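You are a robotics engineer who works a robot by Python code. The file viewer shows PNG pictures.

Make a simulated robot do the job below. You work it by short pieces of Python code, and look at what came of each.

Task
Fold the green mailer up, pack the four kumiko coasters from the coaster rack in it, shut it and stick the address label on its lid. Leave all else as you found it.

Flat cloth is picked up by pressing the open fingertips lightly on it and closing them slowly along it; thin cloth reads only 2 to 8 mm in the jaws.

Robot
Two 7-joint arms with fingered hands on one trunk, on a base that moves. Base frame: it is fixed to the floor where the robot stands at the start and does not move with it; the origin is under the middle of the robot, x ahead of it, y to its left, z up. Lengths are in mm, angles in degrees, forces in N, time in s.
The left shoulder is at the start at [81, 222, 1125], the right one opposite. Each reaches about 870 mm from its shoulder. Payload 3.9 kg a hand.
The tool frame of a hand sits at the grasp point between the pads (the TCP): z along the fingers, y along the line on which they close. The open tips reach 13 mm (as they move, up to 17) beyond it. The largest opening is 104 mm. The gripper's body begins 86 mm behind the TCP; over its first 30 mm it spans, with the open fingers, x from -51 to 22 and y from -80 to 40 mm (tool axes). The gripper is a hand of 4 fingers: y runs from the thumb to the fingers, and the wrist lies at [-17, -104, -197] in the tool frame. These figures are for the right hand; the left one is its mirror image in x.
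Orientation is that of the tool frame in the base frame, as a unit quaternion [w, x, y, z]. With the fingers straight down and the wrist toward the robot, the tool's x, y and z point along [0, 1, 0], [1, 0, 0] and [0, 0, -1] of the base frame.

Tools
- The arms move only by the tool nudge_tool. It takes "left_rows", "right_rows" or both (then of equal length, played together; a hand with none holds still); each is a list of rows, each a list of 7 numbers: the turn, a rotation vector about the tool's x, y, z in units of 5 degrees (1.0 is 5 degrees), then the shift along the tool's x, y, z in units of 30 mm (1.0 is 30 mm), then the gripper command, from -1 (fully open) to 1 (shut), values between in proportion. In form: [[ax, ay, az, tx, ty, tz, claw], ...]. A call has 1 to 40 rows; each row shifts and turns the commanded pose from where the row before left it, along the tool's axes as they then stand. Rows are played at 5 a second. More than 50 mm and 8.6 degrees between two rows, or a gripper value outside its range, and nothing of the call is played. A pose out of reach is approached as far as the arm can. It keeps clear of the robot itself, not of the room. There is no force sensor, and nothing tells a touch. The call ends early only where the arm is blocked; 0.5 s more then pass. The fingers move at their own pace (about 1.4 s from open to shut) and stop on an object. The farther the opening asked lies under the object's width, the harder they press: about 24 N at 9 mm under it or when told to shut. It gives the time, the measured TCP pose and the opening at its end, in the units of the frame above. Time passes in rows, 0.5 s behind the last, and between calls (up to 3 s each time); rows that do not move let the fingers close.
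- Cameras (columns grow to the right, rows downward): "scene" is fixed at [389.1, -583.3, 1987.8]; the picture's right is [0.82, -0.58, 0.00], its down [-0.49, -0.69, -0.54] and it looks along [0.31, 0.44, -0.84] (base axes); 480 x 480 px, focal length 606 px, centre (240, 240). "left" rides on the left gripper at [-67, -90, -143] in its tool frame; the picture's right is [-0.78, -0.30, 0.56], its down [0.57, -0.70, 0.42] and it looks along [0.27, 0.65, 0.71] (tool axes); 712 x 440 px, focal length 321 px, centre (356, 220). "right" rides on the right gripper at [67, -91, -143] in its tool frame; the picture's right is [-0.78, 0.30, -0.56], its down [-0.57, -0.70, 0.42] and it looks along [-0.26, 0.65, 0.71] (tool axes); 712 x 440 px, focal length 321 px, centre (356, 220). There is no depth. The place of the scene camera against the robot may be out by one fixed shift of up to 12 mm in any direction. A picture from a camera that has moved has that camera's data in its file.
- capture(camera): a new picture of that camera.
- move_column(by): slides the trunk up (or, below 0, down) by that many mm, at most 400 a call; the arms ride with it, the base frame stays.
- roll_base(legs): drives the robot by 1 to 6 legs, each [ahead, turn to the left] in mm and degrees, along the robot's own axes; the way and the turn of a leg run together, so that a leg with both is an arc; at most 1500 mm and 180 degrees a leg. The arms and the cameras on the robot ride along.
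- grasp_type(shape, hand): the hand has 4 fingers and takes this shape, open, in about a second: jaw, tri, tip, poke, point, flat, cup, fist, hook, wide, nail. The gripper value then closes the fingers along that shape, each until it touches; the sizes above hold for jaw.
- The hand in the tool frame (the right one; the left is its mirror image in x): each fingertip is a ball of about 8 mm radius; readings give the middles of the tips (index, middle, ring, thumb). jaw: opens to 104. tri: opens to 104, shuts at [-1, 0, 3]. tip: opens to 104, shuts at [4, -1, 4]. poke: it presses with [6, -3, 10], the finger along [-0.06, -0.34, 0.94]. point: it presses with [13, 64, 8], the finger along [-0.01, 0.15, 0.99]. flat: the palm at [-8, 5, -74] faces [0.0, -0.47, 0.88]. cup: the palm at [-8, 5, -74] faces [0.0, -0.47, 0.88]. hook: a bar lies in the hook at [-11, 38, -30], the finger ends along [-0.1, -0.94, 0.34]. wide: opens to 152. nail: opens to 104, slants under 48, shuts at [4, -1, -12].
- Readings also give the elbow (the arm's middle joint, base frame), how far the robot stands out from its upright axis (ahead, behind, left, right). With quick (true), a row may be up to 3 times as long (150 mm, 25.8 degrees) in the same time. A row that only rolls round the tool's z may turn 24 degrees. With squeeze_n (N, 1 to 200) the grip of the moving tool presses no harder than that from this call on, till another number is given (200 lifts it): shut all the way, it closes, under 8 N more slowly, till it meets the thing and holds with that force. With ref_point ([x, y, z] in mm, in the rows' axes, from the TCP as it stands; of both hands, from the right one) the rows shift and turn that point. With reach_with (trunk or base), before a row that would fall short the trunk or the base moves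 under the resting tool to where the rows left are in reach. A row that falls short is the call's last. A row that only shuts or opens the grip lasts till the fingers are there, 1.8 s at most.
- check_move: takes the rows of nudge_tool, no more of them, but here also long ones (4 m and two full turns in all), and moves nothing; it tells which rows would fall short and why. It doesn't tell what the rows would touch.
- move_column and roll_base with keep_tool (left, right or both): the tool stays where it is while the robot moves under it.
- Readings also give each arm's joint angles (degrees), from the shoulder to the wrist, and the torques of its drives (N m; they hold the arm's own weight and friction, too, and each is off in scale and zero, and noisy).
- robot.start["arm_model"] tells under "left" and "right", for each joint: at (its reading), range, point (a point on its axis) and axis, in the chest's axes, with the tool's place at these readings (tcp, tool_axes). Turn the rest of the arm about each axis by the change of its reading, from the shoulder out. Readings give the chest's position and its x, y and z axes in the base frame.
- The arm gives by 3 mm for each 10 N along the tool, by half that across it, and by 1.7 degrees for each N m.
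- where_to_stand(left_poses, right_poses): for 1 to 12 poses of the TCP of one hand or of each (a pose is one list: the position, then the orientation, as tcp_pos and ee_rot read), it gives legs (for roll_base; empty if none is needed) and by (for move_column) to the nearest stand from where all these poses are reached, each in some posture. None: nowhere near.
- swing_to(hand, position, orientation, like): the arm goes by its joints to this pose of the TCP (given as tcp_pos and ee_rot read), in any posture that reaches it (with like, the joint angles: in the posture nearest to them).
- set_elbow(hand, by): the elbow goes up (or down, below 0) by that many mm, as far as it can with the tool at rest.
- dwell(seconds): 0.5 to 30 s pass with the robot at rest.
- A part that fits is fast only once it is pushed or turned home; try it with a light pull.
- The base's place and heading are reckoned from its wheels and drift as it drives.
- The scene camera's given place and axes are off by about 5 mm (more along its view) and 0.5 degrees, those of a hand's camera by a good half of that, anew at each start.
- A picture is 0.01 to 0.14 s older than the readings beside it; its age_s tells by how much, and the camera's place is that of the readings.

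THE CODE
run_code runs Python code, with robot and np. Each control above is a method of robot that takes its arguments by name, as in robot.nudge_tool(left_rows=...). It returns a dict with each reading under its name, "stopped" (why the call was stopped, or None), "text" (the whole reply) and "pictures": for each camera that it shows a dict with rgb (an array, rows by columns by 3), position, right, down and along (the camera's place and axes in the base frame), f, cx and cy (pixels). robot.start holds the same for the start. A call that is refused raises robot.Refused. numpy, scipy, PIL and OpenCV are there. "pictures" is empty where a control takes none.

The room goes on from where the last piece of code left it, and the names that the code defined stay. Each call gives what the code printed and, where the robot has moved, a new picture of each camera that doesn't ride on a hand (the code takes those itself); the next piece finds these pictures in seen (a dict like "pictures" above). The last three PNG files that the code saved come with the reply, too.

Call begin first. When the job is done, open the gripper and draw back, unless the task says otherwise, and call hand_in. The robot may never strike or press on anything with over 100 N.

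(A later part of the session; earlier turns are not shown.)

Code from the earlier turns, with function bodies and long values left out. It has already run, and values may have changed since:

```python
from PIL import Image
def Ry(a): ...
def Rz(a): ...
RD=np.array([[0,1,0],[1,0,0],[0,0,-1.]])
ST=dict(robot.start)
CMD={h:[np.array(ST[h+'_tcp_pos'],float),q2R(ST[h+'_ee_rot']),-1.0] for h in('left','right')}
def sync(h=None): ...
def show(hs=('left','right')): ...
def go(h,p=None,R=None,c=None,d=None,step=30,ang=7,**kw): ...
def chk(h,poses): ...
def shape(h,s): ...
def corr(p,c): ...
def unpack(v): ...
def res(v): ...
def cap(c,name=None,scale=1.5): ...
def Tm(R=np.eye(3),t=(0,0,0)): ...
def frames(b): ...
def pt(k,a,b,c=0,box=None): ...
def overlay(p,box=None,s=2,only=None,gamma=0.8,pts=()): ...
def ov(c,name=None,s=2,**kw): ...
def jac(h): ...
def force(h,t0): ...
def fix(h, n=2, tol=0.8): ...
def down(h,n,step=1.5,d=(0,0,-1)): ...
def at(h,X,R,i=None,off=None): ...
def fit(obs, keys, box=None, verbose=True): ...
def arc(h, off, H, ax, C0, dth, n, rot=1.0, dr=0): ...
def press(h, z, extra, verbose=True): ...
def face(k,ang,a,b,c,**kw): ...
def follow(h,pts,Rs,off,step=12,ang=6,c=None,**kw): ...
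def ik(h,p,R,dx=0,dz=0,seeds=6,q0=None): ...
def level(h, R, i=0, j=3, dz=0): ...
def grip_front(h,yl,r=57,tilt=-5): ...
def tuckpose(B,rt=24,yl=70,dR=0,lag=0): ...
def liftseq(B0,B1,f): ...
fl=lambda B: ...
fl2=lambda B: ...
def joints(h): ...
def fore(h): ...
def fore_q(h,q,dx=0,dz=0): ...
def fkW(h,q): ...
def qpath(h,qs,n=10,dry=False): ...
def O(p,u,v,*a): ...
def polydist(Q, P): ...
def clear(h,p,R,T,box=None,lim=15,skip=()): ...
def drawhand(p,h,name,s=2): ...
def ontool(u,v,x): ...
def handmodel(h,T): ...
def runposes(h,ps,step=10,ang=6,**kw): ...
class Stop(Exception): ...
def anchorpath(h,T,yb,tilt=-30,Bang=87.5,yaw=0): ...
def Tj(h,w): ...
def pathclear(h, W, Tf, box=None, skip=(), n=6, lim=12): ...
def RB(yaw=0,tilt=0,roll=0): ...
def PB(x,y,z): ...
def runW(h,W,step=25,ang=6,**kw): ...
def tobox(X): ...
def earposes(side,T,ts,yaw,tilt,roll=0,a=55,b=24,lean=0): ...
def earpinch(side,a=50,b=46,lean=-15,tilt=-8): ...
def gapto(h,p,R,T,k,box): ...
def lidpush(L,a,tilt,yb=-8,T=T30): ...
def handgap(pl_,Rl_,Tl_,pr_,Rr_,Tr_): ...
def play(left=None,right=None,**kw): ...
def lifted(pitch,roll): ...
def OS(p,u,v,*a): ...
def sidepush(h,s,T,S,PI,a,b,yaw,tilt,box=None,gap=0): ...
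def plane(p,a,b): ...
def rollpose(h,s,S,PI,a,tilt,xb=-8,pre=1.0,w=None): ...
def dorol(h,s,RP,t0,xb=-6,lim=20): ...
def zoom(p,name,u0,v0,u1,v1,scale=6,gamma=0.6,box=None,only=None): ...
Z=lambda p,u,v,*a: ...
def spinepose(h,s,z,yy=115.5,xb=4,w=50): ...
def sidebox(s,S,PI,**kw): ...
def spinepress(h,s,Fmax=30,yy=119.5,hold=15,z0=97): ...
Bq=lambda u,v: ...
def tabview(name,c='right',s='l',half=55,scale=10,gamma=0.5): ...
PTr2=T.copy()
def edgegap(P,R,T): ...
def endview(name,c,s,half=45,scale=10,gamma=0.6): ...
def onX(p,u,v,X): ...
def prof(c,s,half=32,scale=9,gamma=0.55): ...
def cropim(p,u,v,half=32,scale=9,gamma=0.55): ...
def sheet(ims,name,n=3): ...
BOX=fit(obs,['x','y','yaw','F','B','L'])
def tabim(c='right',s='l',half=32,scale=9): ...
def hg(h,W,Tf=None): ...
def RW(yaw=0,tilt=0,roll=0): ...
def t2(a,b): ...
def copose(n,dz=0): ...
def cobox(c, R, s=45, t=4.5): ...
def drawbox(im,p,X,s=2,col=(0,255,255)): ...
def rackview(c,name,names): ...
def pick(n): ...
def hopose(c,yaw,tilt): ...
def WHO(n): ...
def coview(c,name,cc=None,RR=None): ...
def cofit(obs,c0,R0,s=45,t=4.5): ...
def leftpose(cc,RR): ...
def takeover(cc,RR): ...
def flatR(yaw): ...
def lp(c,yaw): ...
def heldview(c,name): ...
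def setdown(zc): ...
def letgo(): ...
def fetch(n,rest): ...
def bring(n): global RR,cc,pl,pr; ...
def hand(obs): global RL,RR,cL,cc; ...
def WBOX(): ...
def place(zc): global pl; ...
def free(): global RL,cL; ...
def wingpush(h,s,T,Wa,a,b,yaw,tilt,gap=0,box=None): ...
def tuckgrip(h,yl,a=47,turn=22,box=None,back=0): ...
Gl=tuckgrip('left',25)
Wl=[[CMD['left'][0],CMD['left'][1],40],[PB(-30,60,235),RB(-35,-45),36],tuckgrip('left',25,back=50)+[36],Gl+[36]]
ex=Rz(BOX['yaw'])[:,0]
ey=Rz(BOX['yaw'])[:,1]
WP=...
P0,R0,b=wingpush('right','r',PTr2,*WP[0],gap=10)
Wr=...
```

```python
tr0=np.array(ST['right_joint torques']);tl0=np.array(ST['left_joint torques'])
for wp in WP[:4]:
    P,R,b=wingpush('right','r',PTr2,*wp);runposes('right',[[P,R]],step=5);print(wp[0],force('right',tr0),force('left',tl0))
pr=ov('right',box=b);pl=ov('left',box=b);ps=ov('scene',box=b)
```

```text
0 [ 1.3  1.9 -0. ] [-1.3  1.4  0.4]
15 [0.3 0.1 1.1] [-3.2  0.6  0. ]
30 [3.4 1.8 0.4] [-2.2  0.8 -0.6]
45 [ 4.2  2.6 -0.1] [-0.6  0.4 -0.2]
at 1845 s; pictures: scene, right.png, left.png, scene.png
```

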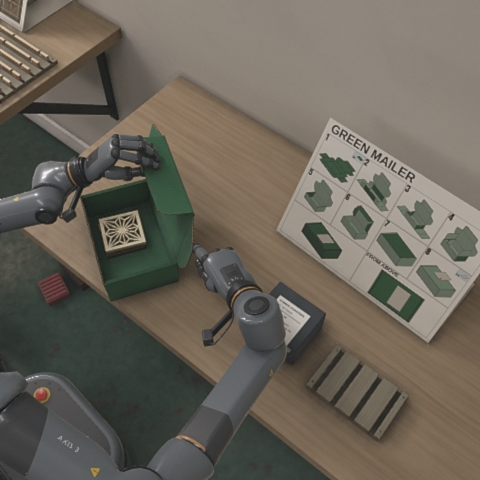

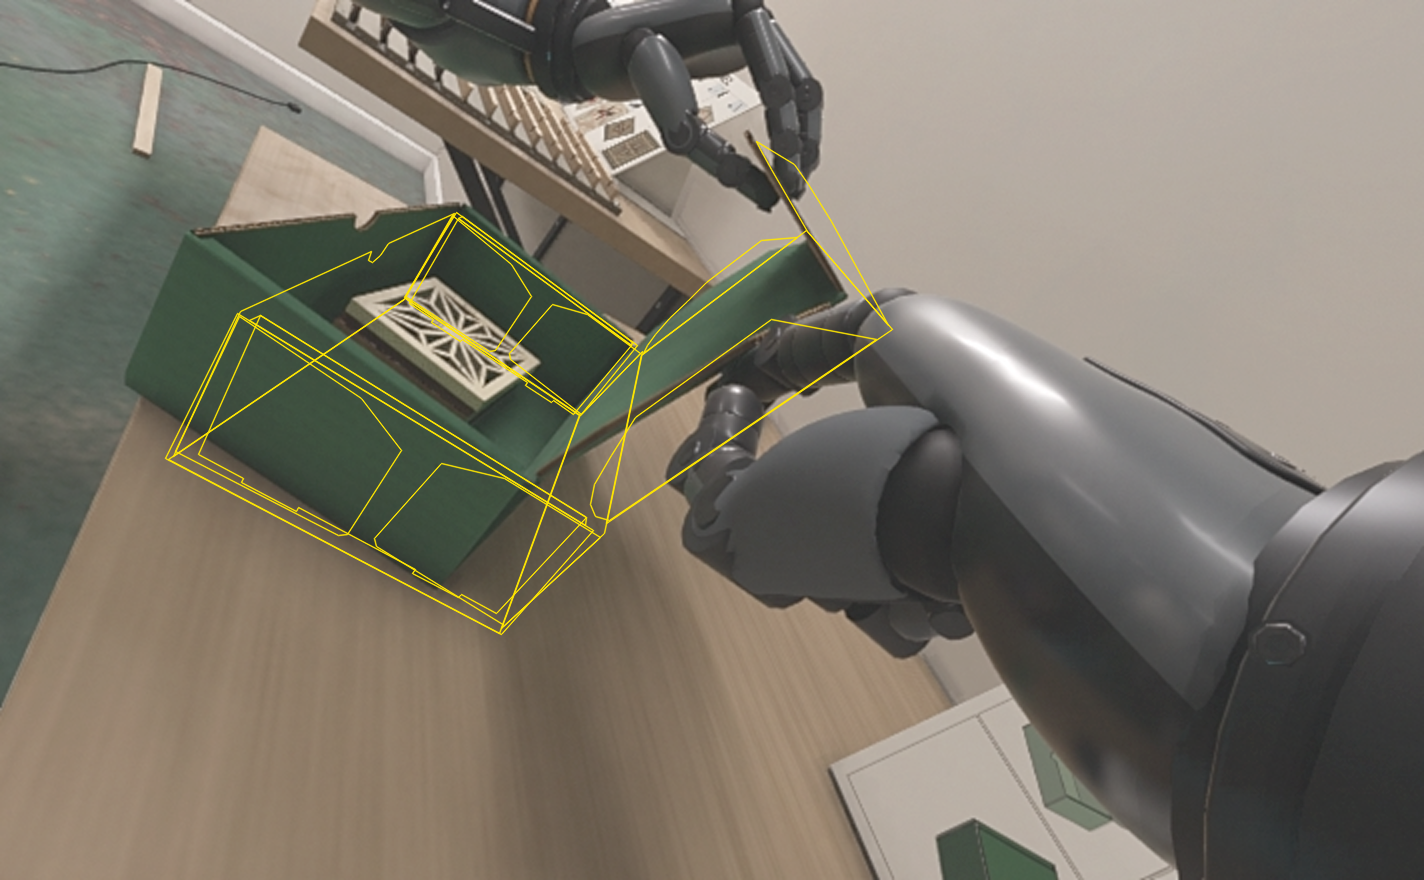

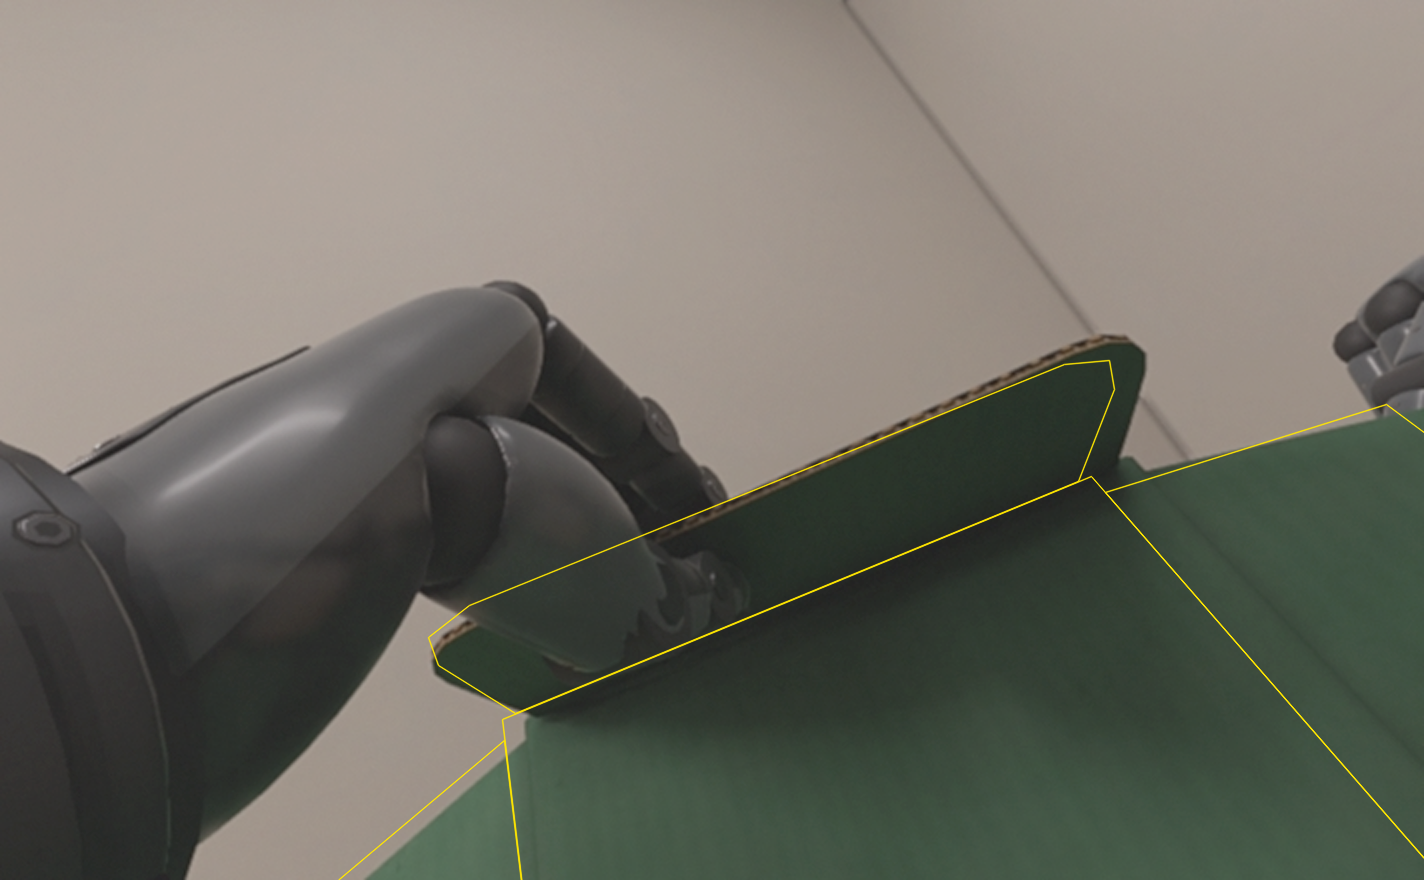

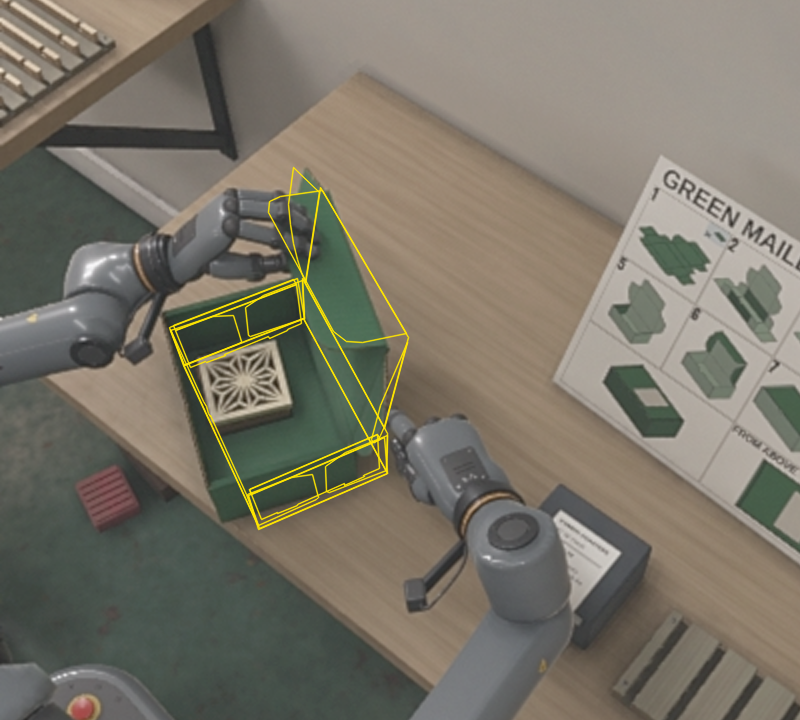

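```python
b1=fit([O(pr,190,233,'F',76.5,118),O(pr,125,384,'Sr',0,-77.5,-1.4),O(pr,444,591,'Sr',0,77.5,-1.4),O(pr,843,298,'L',149.7,-109.7),O(pr,462,205,'F',76.5,-118),O(pl,1128,459,'L',149.7,-109.7),O(pl,527,720,'L',149.7,109.7),O(pl,1118,337,'T',69.5,-84),OS(ps,163,316,'F',76.5,-118),OS(ps,306,171,'Wl',67.5,-118.5)],['x','y','yaw','L','T'])
go('right',d=Rz(b1['yaw'])@np.array([25,-45,25]),step=10)
BOX=b1
pr=ov('right');ps=ov('scene')
```

```text
{'x': -45.9, 'y': 6.2, 'yaw': -26.0, 'L': -11.6, 'T': 94.8} res [ 0.4  3.7 -3.   2.3 -4.3  3.  -0.1 -2.  -0.6  0.7  7.3 -4.8 -2.2 -0.6 -6.5  6.2 -0.4  0.3 -1.3 -1. ]
at 1846 s; pictures: scene, right.png, scene.png
```

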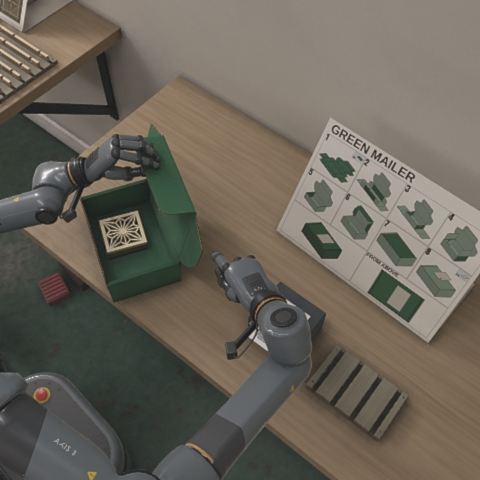

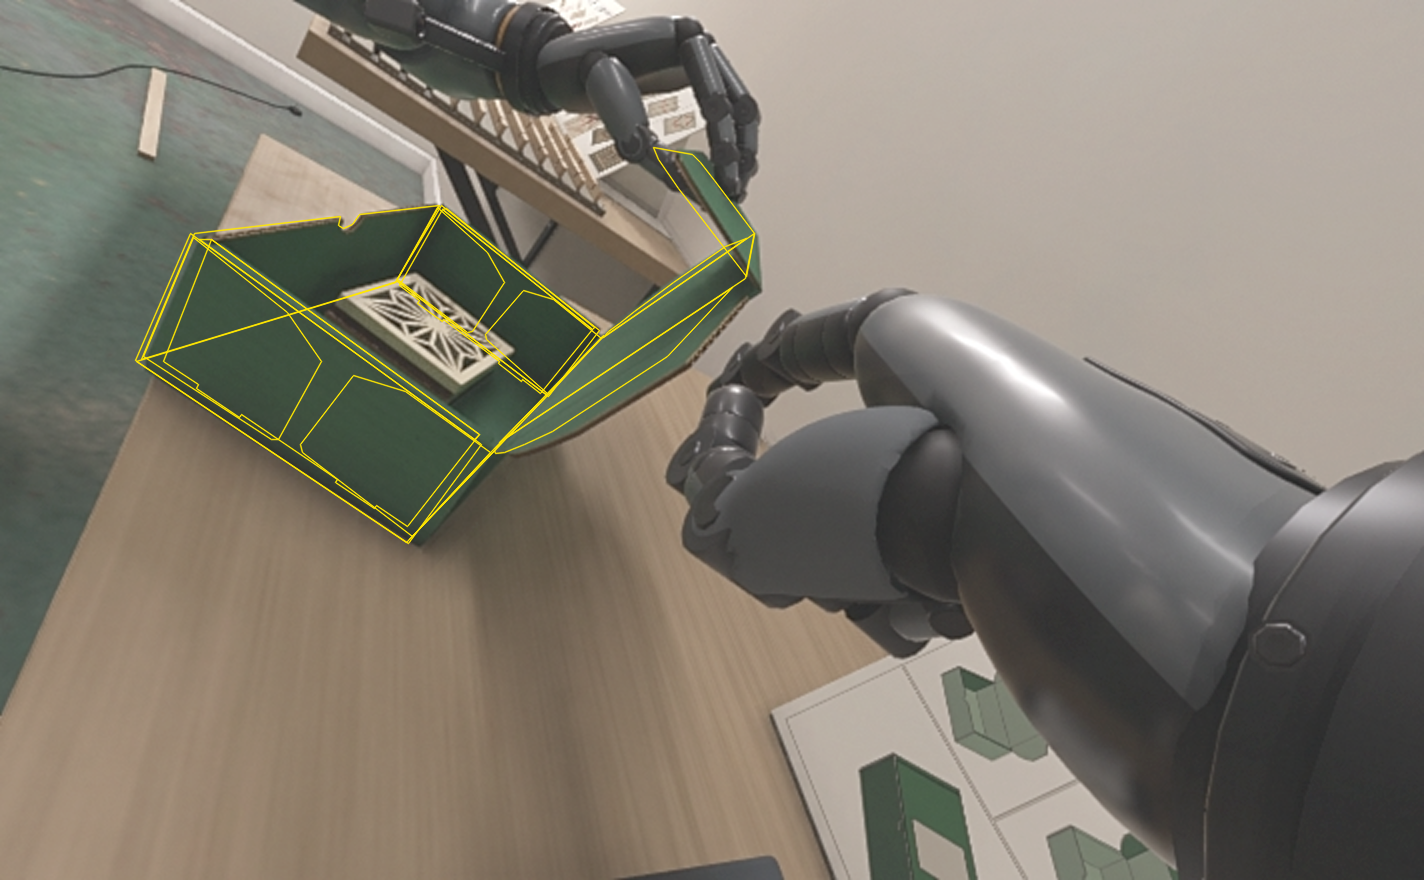

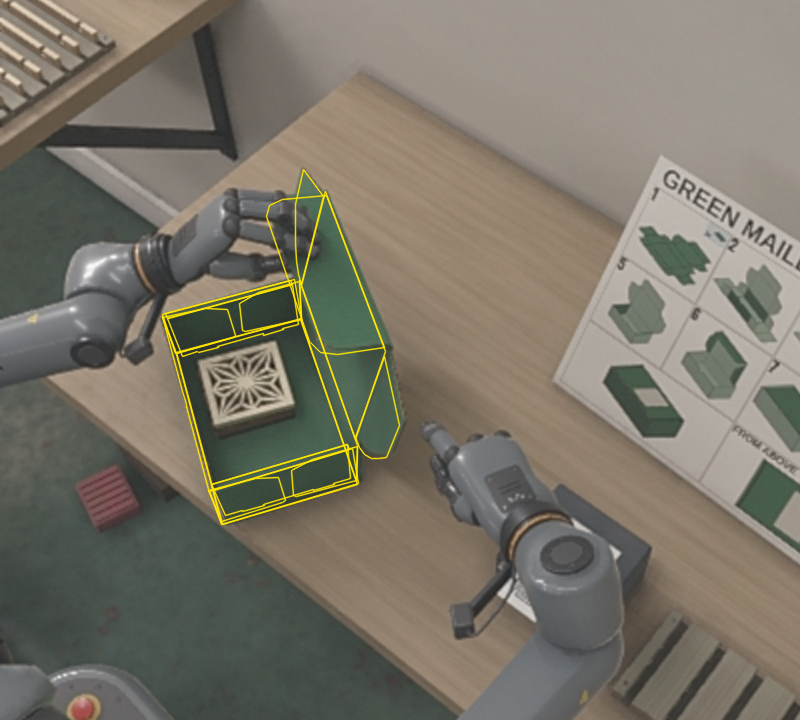

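```python
sync('left');go('right',d=[20,-35,10])
seq=arc('left',[0,0,0],PB(10,40,0),[0,0,1.],None,17,12);play(left=seq);show(['left'])
BOX0=dict(BOX);c=PB(10,40,0)+Rz(17)@(PB(0,0,0)-PB(10,40,0));BOX.update(x=round(c[0],1),y=round(c[1],1),yaw=BOX['yaw']+17,L=-9,T=87)
pr=ov('right');ps=ov('scene');pl=ov('left')
```

```text
left p [ 53.3  10.4 234.7] err [ 1. -2. -1.] rerr [ 0.1 -0.   0.3] w 0.1 q [ -7.9  -6.2 -27.2 112.5  12.5   3.1 -15.8]
t 1850.2 stopped None
at 1850 s; pictures: scene, right.png, scene.png, left.png
```

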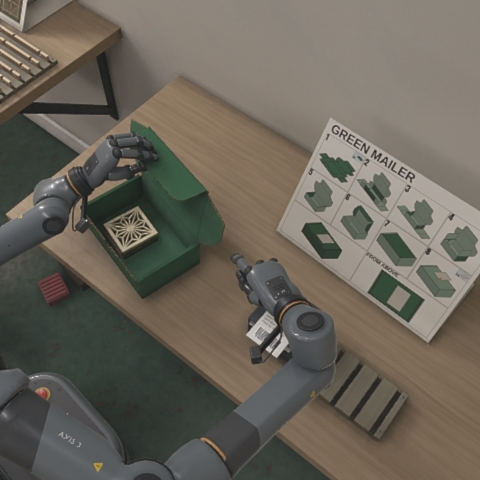

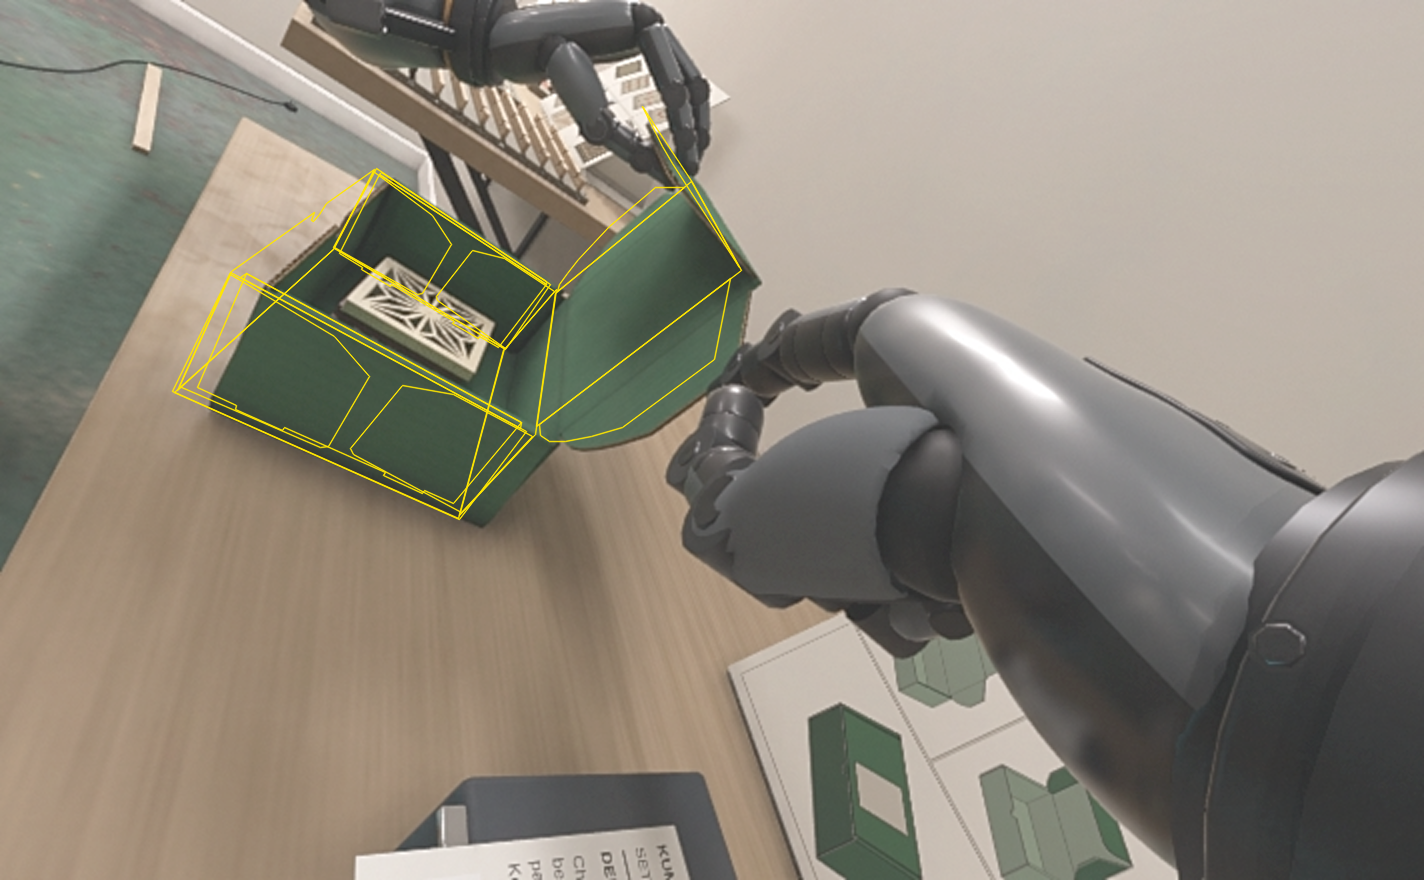

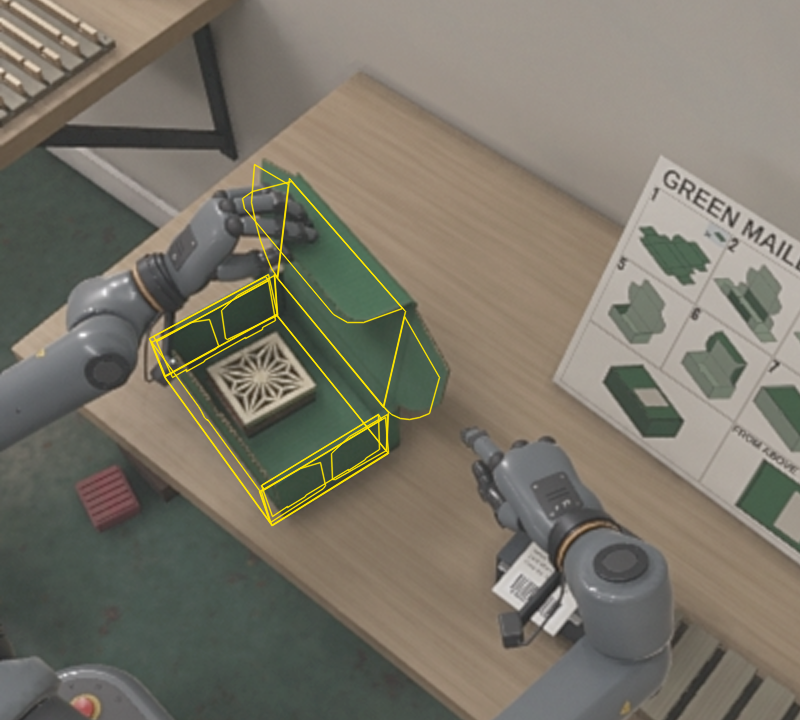

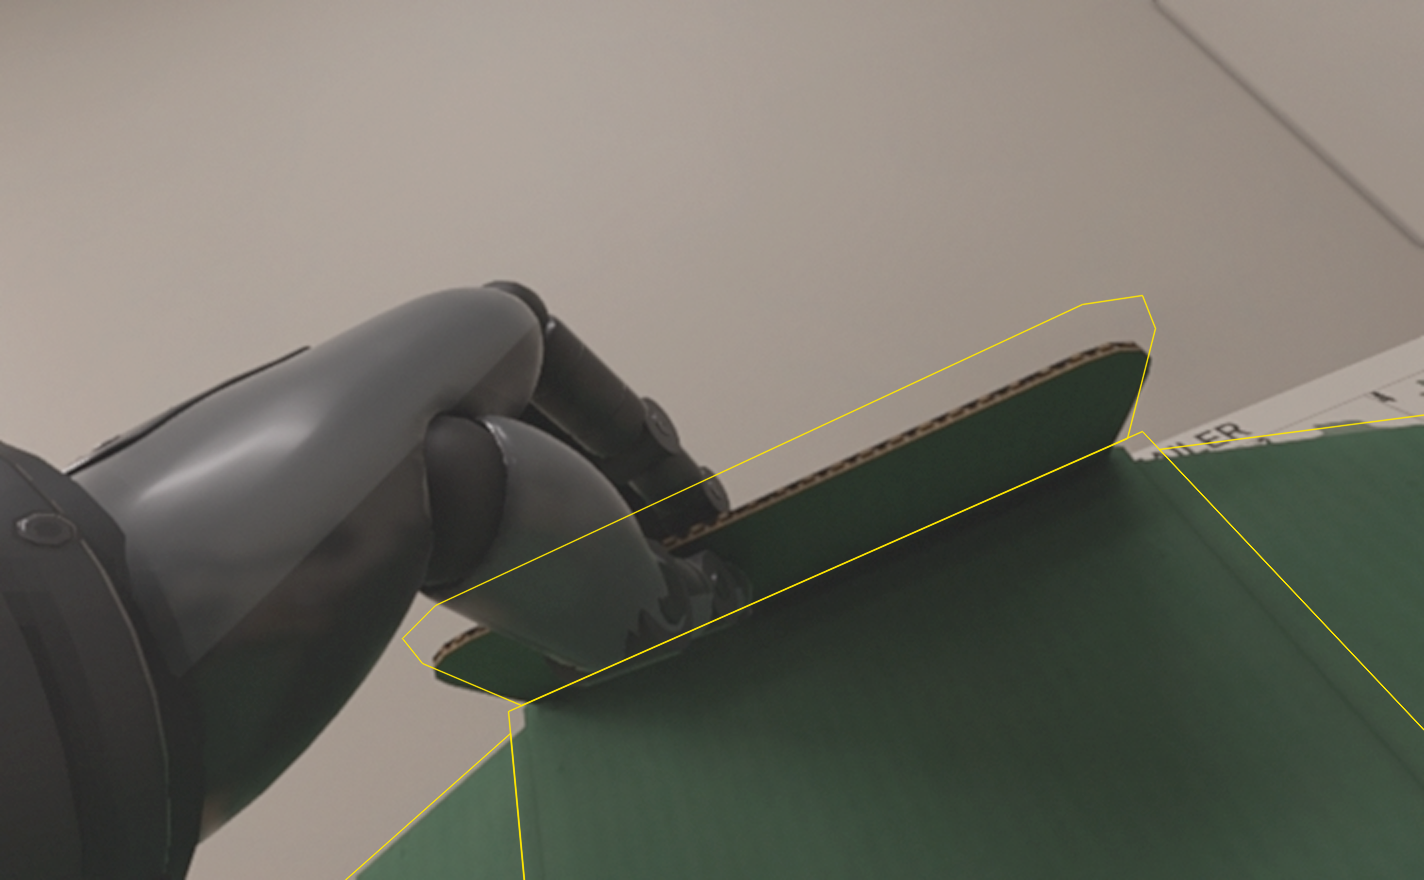

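```python
import inspect
import dis
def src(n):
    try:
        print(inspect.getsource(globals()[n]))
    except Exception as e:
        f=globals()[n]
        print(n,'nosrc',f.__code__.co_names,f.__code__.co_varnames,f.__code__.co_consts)
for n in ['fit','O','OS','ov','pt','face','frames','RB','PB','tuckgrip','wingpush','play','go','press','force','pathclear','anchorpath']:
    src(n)
pr=cap('right'); pl=cap('left'); ps=cap('scene')
ov('right','r.png'); ov('left','l.png'); ov('scene','s.png')
show()
```

```text
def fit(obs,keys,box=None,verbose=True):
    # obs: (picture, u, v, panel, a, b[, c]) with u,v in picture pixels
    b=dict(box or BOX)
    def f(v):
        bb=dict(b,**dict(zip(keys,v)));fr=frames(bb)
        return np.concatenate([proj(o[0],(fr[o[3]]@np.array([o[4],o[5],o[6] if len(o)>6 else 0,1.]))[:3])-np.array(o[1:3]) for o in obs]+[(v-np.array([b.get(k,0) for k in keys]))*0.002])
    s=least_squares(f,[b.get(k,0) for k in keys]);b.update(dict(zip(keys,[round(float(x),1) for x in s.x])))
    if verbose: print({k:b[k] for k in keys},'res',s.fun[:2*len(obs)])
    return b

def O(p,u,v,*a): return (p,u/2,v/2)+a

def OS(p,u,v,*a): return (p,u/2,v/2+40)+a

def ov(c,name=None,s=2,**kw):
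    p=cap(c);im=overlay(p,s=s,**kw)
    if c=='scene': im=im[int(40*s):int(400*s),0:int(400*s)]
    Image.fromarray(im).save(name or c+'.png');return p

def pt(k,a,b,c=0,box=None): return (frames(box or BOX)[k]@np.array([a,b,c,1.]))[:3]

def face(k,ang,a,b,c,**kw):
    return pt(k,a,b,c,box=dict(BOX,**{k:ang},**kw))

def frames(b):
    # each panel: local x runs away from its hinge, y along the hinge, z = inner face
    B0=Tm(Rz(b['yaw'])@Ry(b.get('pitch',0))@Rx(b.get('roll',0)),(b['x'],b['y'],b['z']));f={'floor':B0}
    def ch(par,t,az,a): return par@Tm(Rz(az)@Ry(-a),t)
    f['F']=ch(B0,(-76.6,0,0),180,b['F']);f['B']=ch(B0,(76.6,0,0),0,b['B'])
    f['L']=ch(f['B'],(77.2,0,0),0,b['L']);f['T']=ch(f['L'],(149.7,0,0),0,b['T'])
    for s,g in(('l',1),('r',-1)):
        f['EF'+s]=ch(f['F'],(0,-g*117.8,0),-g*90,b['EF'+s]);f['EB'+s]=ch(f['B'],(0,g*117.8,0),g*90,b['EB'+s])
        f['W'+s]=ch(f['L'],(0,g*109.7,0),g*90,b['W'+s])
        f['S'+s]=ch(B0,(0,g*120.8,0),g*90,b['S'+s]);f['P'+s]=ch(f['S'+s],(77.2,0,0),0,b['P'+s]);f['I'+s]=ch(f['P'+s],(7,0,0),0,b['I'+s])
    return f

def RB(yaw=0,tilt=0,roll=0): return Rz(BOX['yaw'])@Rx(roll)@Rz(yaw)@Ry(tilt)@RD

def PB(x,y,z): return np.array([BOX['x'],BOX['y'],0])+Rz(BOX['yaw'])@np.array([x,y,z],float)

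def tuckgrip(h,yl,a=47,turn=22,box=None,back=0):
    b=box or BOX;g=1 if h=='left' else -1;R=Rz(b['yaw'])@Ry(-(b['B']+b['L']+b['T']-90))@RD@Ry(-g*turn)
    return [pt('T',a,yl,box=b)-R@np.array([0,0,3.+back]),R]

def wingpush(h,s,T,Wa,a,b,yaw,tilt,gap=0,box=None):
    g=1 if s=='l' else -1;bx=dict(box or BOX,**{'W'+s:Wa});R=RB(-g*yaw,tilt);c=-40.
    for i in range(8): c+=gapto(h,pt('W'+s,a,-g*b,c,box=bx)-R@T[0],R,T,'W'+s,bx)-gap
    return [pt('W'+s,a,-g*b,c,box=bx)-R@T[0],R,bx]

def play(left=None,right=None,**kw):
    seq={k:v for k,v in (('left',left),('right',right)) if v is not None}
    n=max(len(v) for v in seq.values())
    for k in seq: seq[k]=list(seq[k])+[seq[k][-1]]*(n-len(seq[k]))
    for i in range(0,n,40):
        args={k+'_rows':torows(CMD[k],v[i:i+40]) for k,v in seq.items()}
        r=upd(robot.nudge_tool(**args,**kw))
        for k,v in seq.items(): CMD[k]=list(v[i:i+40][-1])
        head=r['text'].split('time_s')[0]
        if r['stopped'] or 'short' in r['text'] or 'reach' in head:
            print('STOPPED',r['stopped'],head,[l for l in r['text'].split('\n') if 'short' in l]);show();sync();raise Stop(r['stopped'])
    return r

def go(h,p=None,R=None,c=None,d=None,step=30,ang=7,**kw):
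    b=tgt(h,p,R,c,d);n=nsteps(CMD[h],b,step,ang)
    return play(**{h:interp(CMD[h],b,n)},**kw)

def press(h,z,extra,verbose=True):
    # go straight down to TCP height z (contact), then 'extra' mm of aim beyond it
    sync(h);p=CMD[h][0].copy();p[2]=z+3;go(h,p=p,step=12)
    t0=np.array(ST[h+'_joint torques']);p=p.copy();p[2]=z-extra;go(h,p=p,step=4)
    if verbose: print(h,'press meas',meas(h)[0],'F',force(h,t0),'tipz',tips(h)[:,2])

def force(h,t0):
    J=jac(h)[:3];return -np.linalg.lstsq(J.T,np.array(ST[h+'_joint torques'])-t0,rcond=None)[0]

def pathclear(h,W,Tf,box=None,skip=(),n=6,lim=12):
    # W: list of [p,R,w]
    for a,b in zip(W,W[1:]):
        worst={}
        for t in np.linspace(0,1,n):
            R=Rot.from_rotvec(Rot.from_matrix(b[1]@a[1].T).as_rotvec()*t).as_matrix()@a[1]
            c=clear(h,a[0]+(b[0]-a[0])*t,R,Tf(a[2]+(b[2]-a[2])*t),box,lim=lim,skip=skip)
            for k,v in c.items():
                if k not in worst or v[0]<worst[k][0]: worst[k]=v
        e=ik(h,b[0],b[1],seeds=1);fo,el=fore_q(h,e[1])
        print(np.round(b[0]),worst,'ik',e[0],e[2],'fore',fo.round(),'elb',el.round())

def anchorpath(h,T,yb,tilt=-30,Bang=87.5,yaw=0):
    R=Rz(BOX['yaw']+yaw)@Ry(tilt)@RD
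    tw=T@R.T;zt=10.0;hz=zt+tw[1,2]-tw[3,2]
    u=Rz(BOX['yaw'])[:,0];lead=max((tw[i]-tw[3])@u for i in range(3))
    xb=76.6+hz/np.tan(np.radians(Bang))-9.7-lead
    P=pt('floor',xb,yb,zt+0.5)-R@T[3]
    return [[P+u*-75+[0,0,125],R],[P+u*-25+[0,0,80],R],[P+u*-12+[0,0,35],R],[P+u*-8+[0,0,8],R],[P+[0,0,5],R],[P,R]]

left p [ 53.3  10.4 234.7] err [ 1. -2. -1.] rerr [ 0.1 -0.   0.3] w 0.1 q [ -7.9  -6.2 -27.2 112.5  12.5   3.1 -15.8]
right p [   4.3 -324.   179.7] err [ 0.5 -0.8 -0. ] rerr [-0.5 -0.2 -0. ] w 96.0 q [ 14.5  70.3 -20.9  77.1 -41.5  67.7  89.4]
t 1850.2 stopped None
at 1850 s; pictures: r.png, l.png, s.png
```

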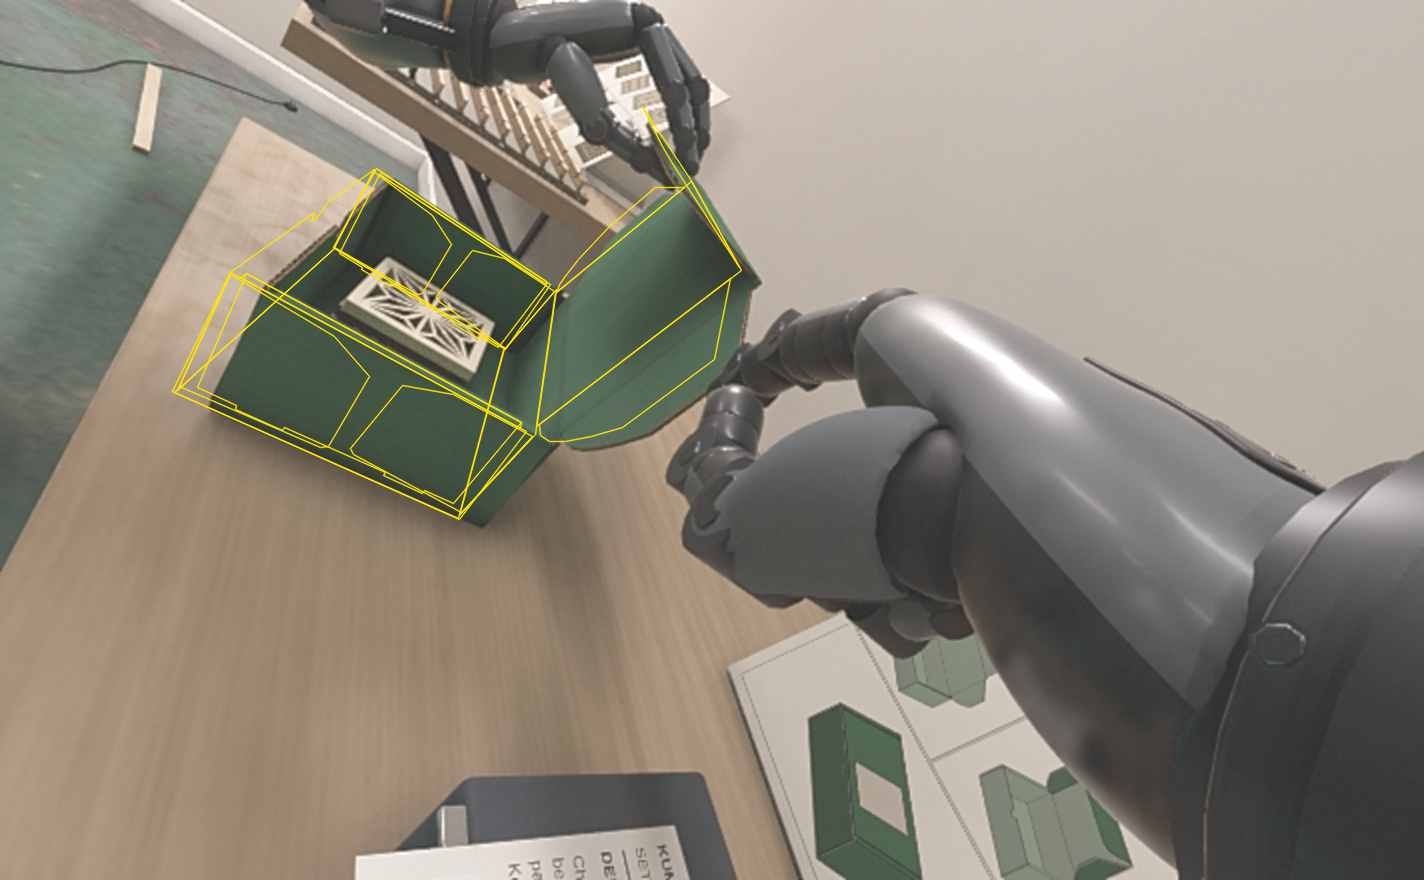

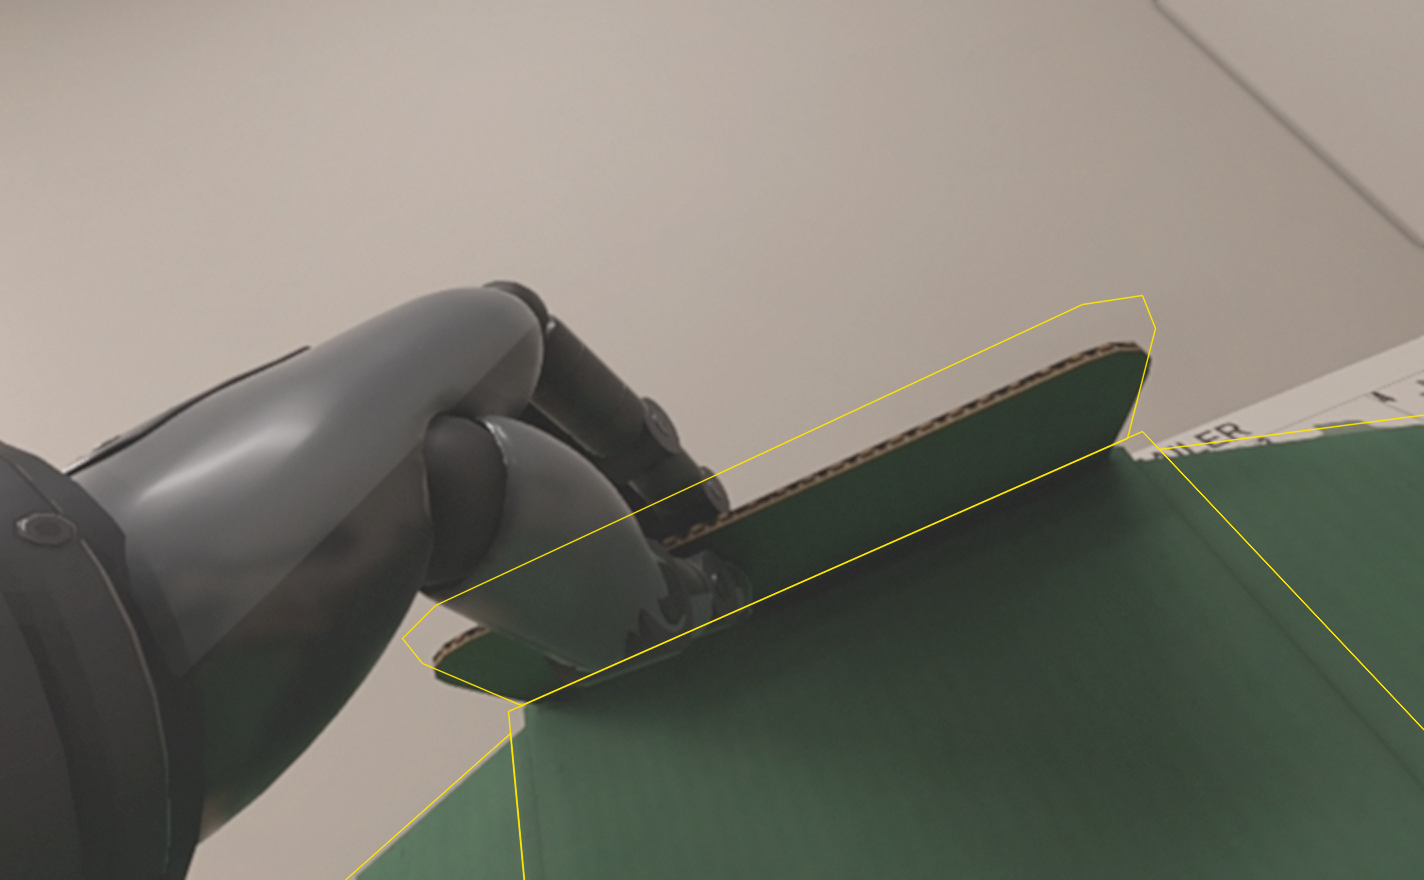

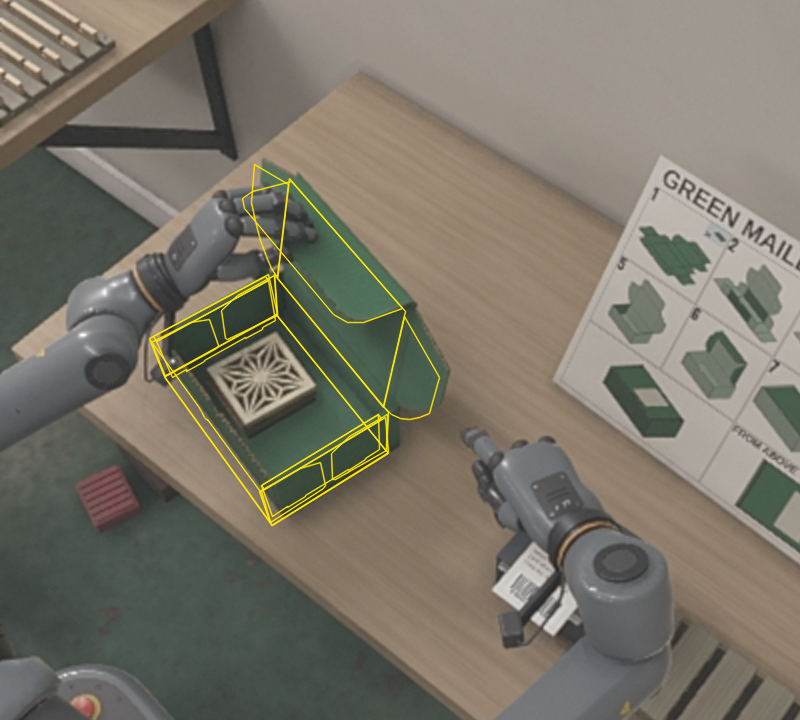

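```python
obs=[O(pr,209,416,'floor',-78,-122.2,-1.4),O(pr,484,527,'floor',78,-122.2,-1.4),O(pr,262,295,'F',76.5,120.8),O(pr,388,183,'F',76.5,-120.8),O(pr,761,283,'L',150.7,-109.7,-1.4),
O(pl,525,708,'L',148,109.7,1.4),O(pl,1128,447,'L',148,-109.7,1.4),OS(ps,165,336,'F',76.5,-120.8),OS(ps,399,446,'floor',78,-122.2,-1.4)]
BOX=fit(obs,['x','y','yaw','B','L'])
BOX['T']=93
for c,p_ in (('r',pr),('l',pl)): Image.fromarray(overlay(p_,s=2)).save(c+'.png')
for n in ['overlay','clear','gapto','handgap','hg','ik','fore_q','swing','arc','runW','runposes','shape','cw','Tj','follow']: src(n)
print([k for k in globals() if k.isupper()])
```

```text
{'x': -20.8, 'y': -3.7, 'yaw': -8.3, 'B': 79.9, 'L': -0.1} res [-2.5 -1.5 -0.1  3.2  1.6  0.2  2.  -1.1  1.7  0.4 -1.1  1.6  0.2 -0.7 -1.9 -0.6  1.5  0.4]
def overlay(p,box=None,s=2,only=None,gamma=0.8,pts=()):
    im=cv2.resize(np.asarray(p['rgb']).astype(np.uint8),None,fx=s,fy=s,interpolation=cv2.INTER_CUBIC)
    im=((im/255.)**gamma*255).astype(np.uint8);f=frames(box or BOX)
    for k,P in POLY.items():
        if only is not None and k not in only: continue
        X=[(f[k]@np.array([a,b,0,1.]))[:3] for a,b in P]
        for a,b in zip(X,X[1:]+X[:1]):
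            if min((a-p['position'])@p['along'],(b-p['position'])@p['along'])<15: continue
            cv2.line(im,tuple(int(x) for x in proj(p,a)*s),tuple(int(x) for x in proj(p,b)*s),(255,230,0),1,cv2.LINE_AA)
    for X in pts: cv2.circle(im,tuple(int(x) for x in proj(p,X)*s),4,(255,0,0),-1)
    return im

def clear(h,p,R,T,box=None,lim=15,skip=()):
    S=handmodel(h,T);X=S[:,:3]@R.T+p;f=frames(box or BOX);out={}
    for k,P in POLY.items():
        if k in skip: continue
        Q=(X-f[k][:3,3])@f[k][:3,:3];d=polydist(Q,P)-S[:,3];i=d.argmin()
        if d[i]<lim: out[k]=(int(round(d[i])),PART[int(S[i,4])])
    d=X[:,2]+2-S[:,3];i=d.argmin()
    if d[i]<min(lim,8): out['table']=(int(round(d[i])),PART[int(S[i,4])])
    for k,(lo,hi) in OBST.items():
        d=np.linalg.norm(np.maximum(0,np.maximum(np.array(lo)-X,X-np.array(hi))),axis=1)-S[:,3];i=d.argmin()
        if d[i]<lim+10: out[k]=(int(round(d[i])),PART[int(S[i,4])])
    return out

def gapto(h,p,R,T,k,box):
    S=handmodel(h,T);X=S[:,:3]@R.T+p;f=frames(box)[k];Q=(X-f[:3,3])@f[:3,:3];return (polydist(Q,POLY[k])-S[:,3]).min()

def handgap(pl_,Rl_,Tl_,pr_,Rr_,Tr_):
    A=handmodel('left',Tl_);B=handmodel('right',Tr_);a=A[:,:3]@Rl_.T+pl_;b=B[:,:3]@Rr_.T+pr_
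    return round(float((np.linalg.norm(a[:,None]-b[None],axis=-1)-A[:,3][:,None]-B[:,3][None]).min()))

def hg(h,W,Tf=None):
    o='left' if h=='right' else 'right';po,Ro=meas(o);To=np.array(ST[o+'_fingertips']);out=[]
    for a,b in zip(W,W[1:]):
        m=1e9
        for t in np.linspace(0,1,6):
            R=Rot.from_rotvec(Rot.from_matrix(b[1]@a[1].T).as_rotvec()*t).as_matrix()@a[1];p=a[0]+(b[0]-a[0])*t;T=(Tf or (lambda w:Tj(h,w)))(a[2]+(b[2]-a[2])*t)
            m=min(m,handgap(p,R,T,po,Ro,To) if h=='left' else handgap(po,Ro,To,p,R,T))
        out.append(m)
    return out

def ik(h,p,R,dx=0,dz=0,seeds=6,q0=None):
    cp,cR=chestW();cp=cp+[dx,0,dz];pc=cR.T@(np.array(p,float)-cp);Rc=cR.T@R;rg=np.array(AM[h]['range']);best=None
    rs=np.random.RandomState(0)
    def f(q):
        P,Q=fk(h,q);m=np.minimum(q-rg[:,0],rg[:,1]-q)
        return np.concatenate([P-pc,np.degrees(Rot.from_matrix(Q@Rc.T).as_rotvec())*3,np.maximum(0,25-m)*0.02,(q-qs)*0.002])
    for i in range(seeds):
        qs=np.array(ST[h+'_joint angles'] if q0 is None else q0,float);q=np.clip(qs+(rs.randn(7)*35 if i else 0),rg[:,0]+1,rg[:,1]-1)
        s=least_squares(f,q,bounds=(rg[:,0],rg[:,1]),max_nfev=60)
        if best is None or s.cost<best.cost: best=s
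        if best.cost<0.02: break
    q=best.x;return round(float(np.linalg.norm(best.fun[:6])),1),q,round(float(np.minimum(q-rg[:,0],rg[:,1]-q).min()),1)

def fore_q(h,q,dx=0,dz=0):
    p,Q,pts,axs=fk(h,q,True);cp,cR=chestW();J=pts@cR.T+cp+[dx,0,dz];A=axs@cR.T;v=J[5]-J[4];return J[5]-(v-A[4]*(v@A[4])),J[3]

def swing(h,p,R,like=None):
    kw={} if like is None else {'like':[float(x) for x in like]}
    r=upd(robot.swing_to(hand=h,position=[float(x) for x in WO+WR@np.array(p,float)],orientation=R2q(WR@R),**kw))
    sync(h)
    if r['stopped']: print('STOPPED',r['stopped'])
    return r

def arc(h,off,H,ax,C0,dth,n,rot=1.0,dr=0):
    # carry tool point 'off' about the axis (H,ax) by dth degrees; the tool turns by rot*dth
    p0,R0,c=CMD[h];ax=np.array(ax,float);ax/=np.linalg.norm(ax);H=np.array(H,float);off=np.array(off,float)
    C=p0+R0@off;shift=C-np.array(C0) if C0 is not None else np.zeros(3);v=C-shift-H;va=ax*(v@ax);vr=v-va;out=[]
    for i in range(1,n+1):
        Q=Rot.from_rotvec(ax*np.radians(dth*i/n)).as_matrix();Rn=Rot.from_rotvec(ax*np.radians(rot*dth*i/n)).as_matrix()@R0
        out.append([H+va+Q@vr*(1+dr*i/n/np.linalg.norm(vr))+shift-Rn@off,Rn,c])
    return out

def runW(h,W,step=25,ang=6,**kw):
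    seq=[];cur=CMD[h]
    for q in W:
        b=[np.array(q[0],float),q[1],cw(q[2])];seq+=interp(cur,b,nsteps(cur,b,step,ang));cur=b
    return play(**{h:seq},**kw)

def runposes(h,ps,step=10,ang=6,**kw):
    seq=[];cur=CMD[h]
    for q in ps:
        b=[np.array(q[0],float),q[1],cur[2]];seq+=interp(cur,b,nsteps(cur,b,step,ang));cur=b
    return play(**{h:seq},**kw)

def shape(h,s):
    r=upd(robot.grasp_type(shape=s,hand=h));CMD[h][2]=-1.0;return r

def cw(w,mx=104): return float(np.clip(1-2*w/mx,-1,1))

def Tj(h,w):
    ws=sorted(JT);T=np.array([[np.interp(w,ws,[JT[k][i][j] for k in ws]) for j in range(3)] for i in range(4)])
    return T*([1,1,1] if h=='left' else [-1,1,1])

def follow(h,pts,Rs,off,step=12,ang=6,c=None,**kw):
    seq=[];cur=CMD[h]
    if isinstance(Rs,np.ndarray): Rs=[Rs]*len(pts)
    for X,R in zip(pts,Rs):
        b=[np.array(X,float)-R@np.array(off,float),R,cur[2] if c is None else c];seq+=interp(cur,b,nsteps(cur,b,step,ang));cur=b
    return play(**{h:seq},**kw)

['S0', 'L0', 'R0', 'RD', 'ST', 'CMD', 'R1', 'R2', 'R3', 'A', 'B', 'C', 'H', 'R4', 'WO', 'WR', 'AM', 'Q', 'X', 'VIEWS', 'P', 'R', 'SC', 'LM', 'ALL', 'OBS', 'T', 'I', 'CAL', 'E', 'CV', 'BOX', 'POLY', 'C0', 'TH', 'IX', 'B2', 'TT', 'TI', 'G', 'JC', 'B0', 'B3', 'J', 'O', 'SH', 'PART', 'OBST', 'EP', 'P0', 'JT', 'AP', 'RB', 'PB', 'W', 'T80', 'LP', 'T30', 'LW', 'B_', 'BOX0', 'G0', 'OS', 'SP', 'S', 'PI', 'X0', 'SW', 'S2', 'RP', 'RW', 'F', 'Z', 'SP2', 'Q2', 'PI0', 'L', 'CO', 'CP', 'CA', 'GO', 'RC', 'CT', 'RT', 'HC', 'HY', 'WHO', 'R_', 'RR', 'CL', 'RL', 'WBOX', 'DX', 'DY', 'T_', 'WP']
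at 1850 s; pictures: r.png, l.png
```

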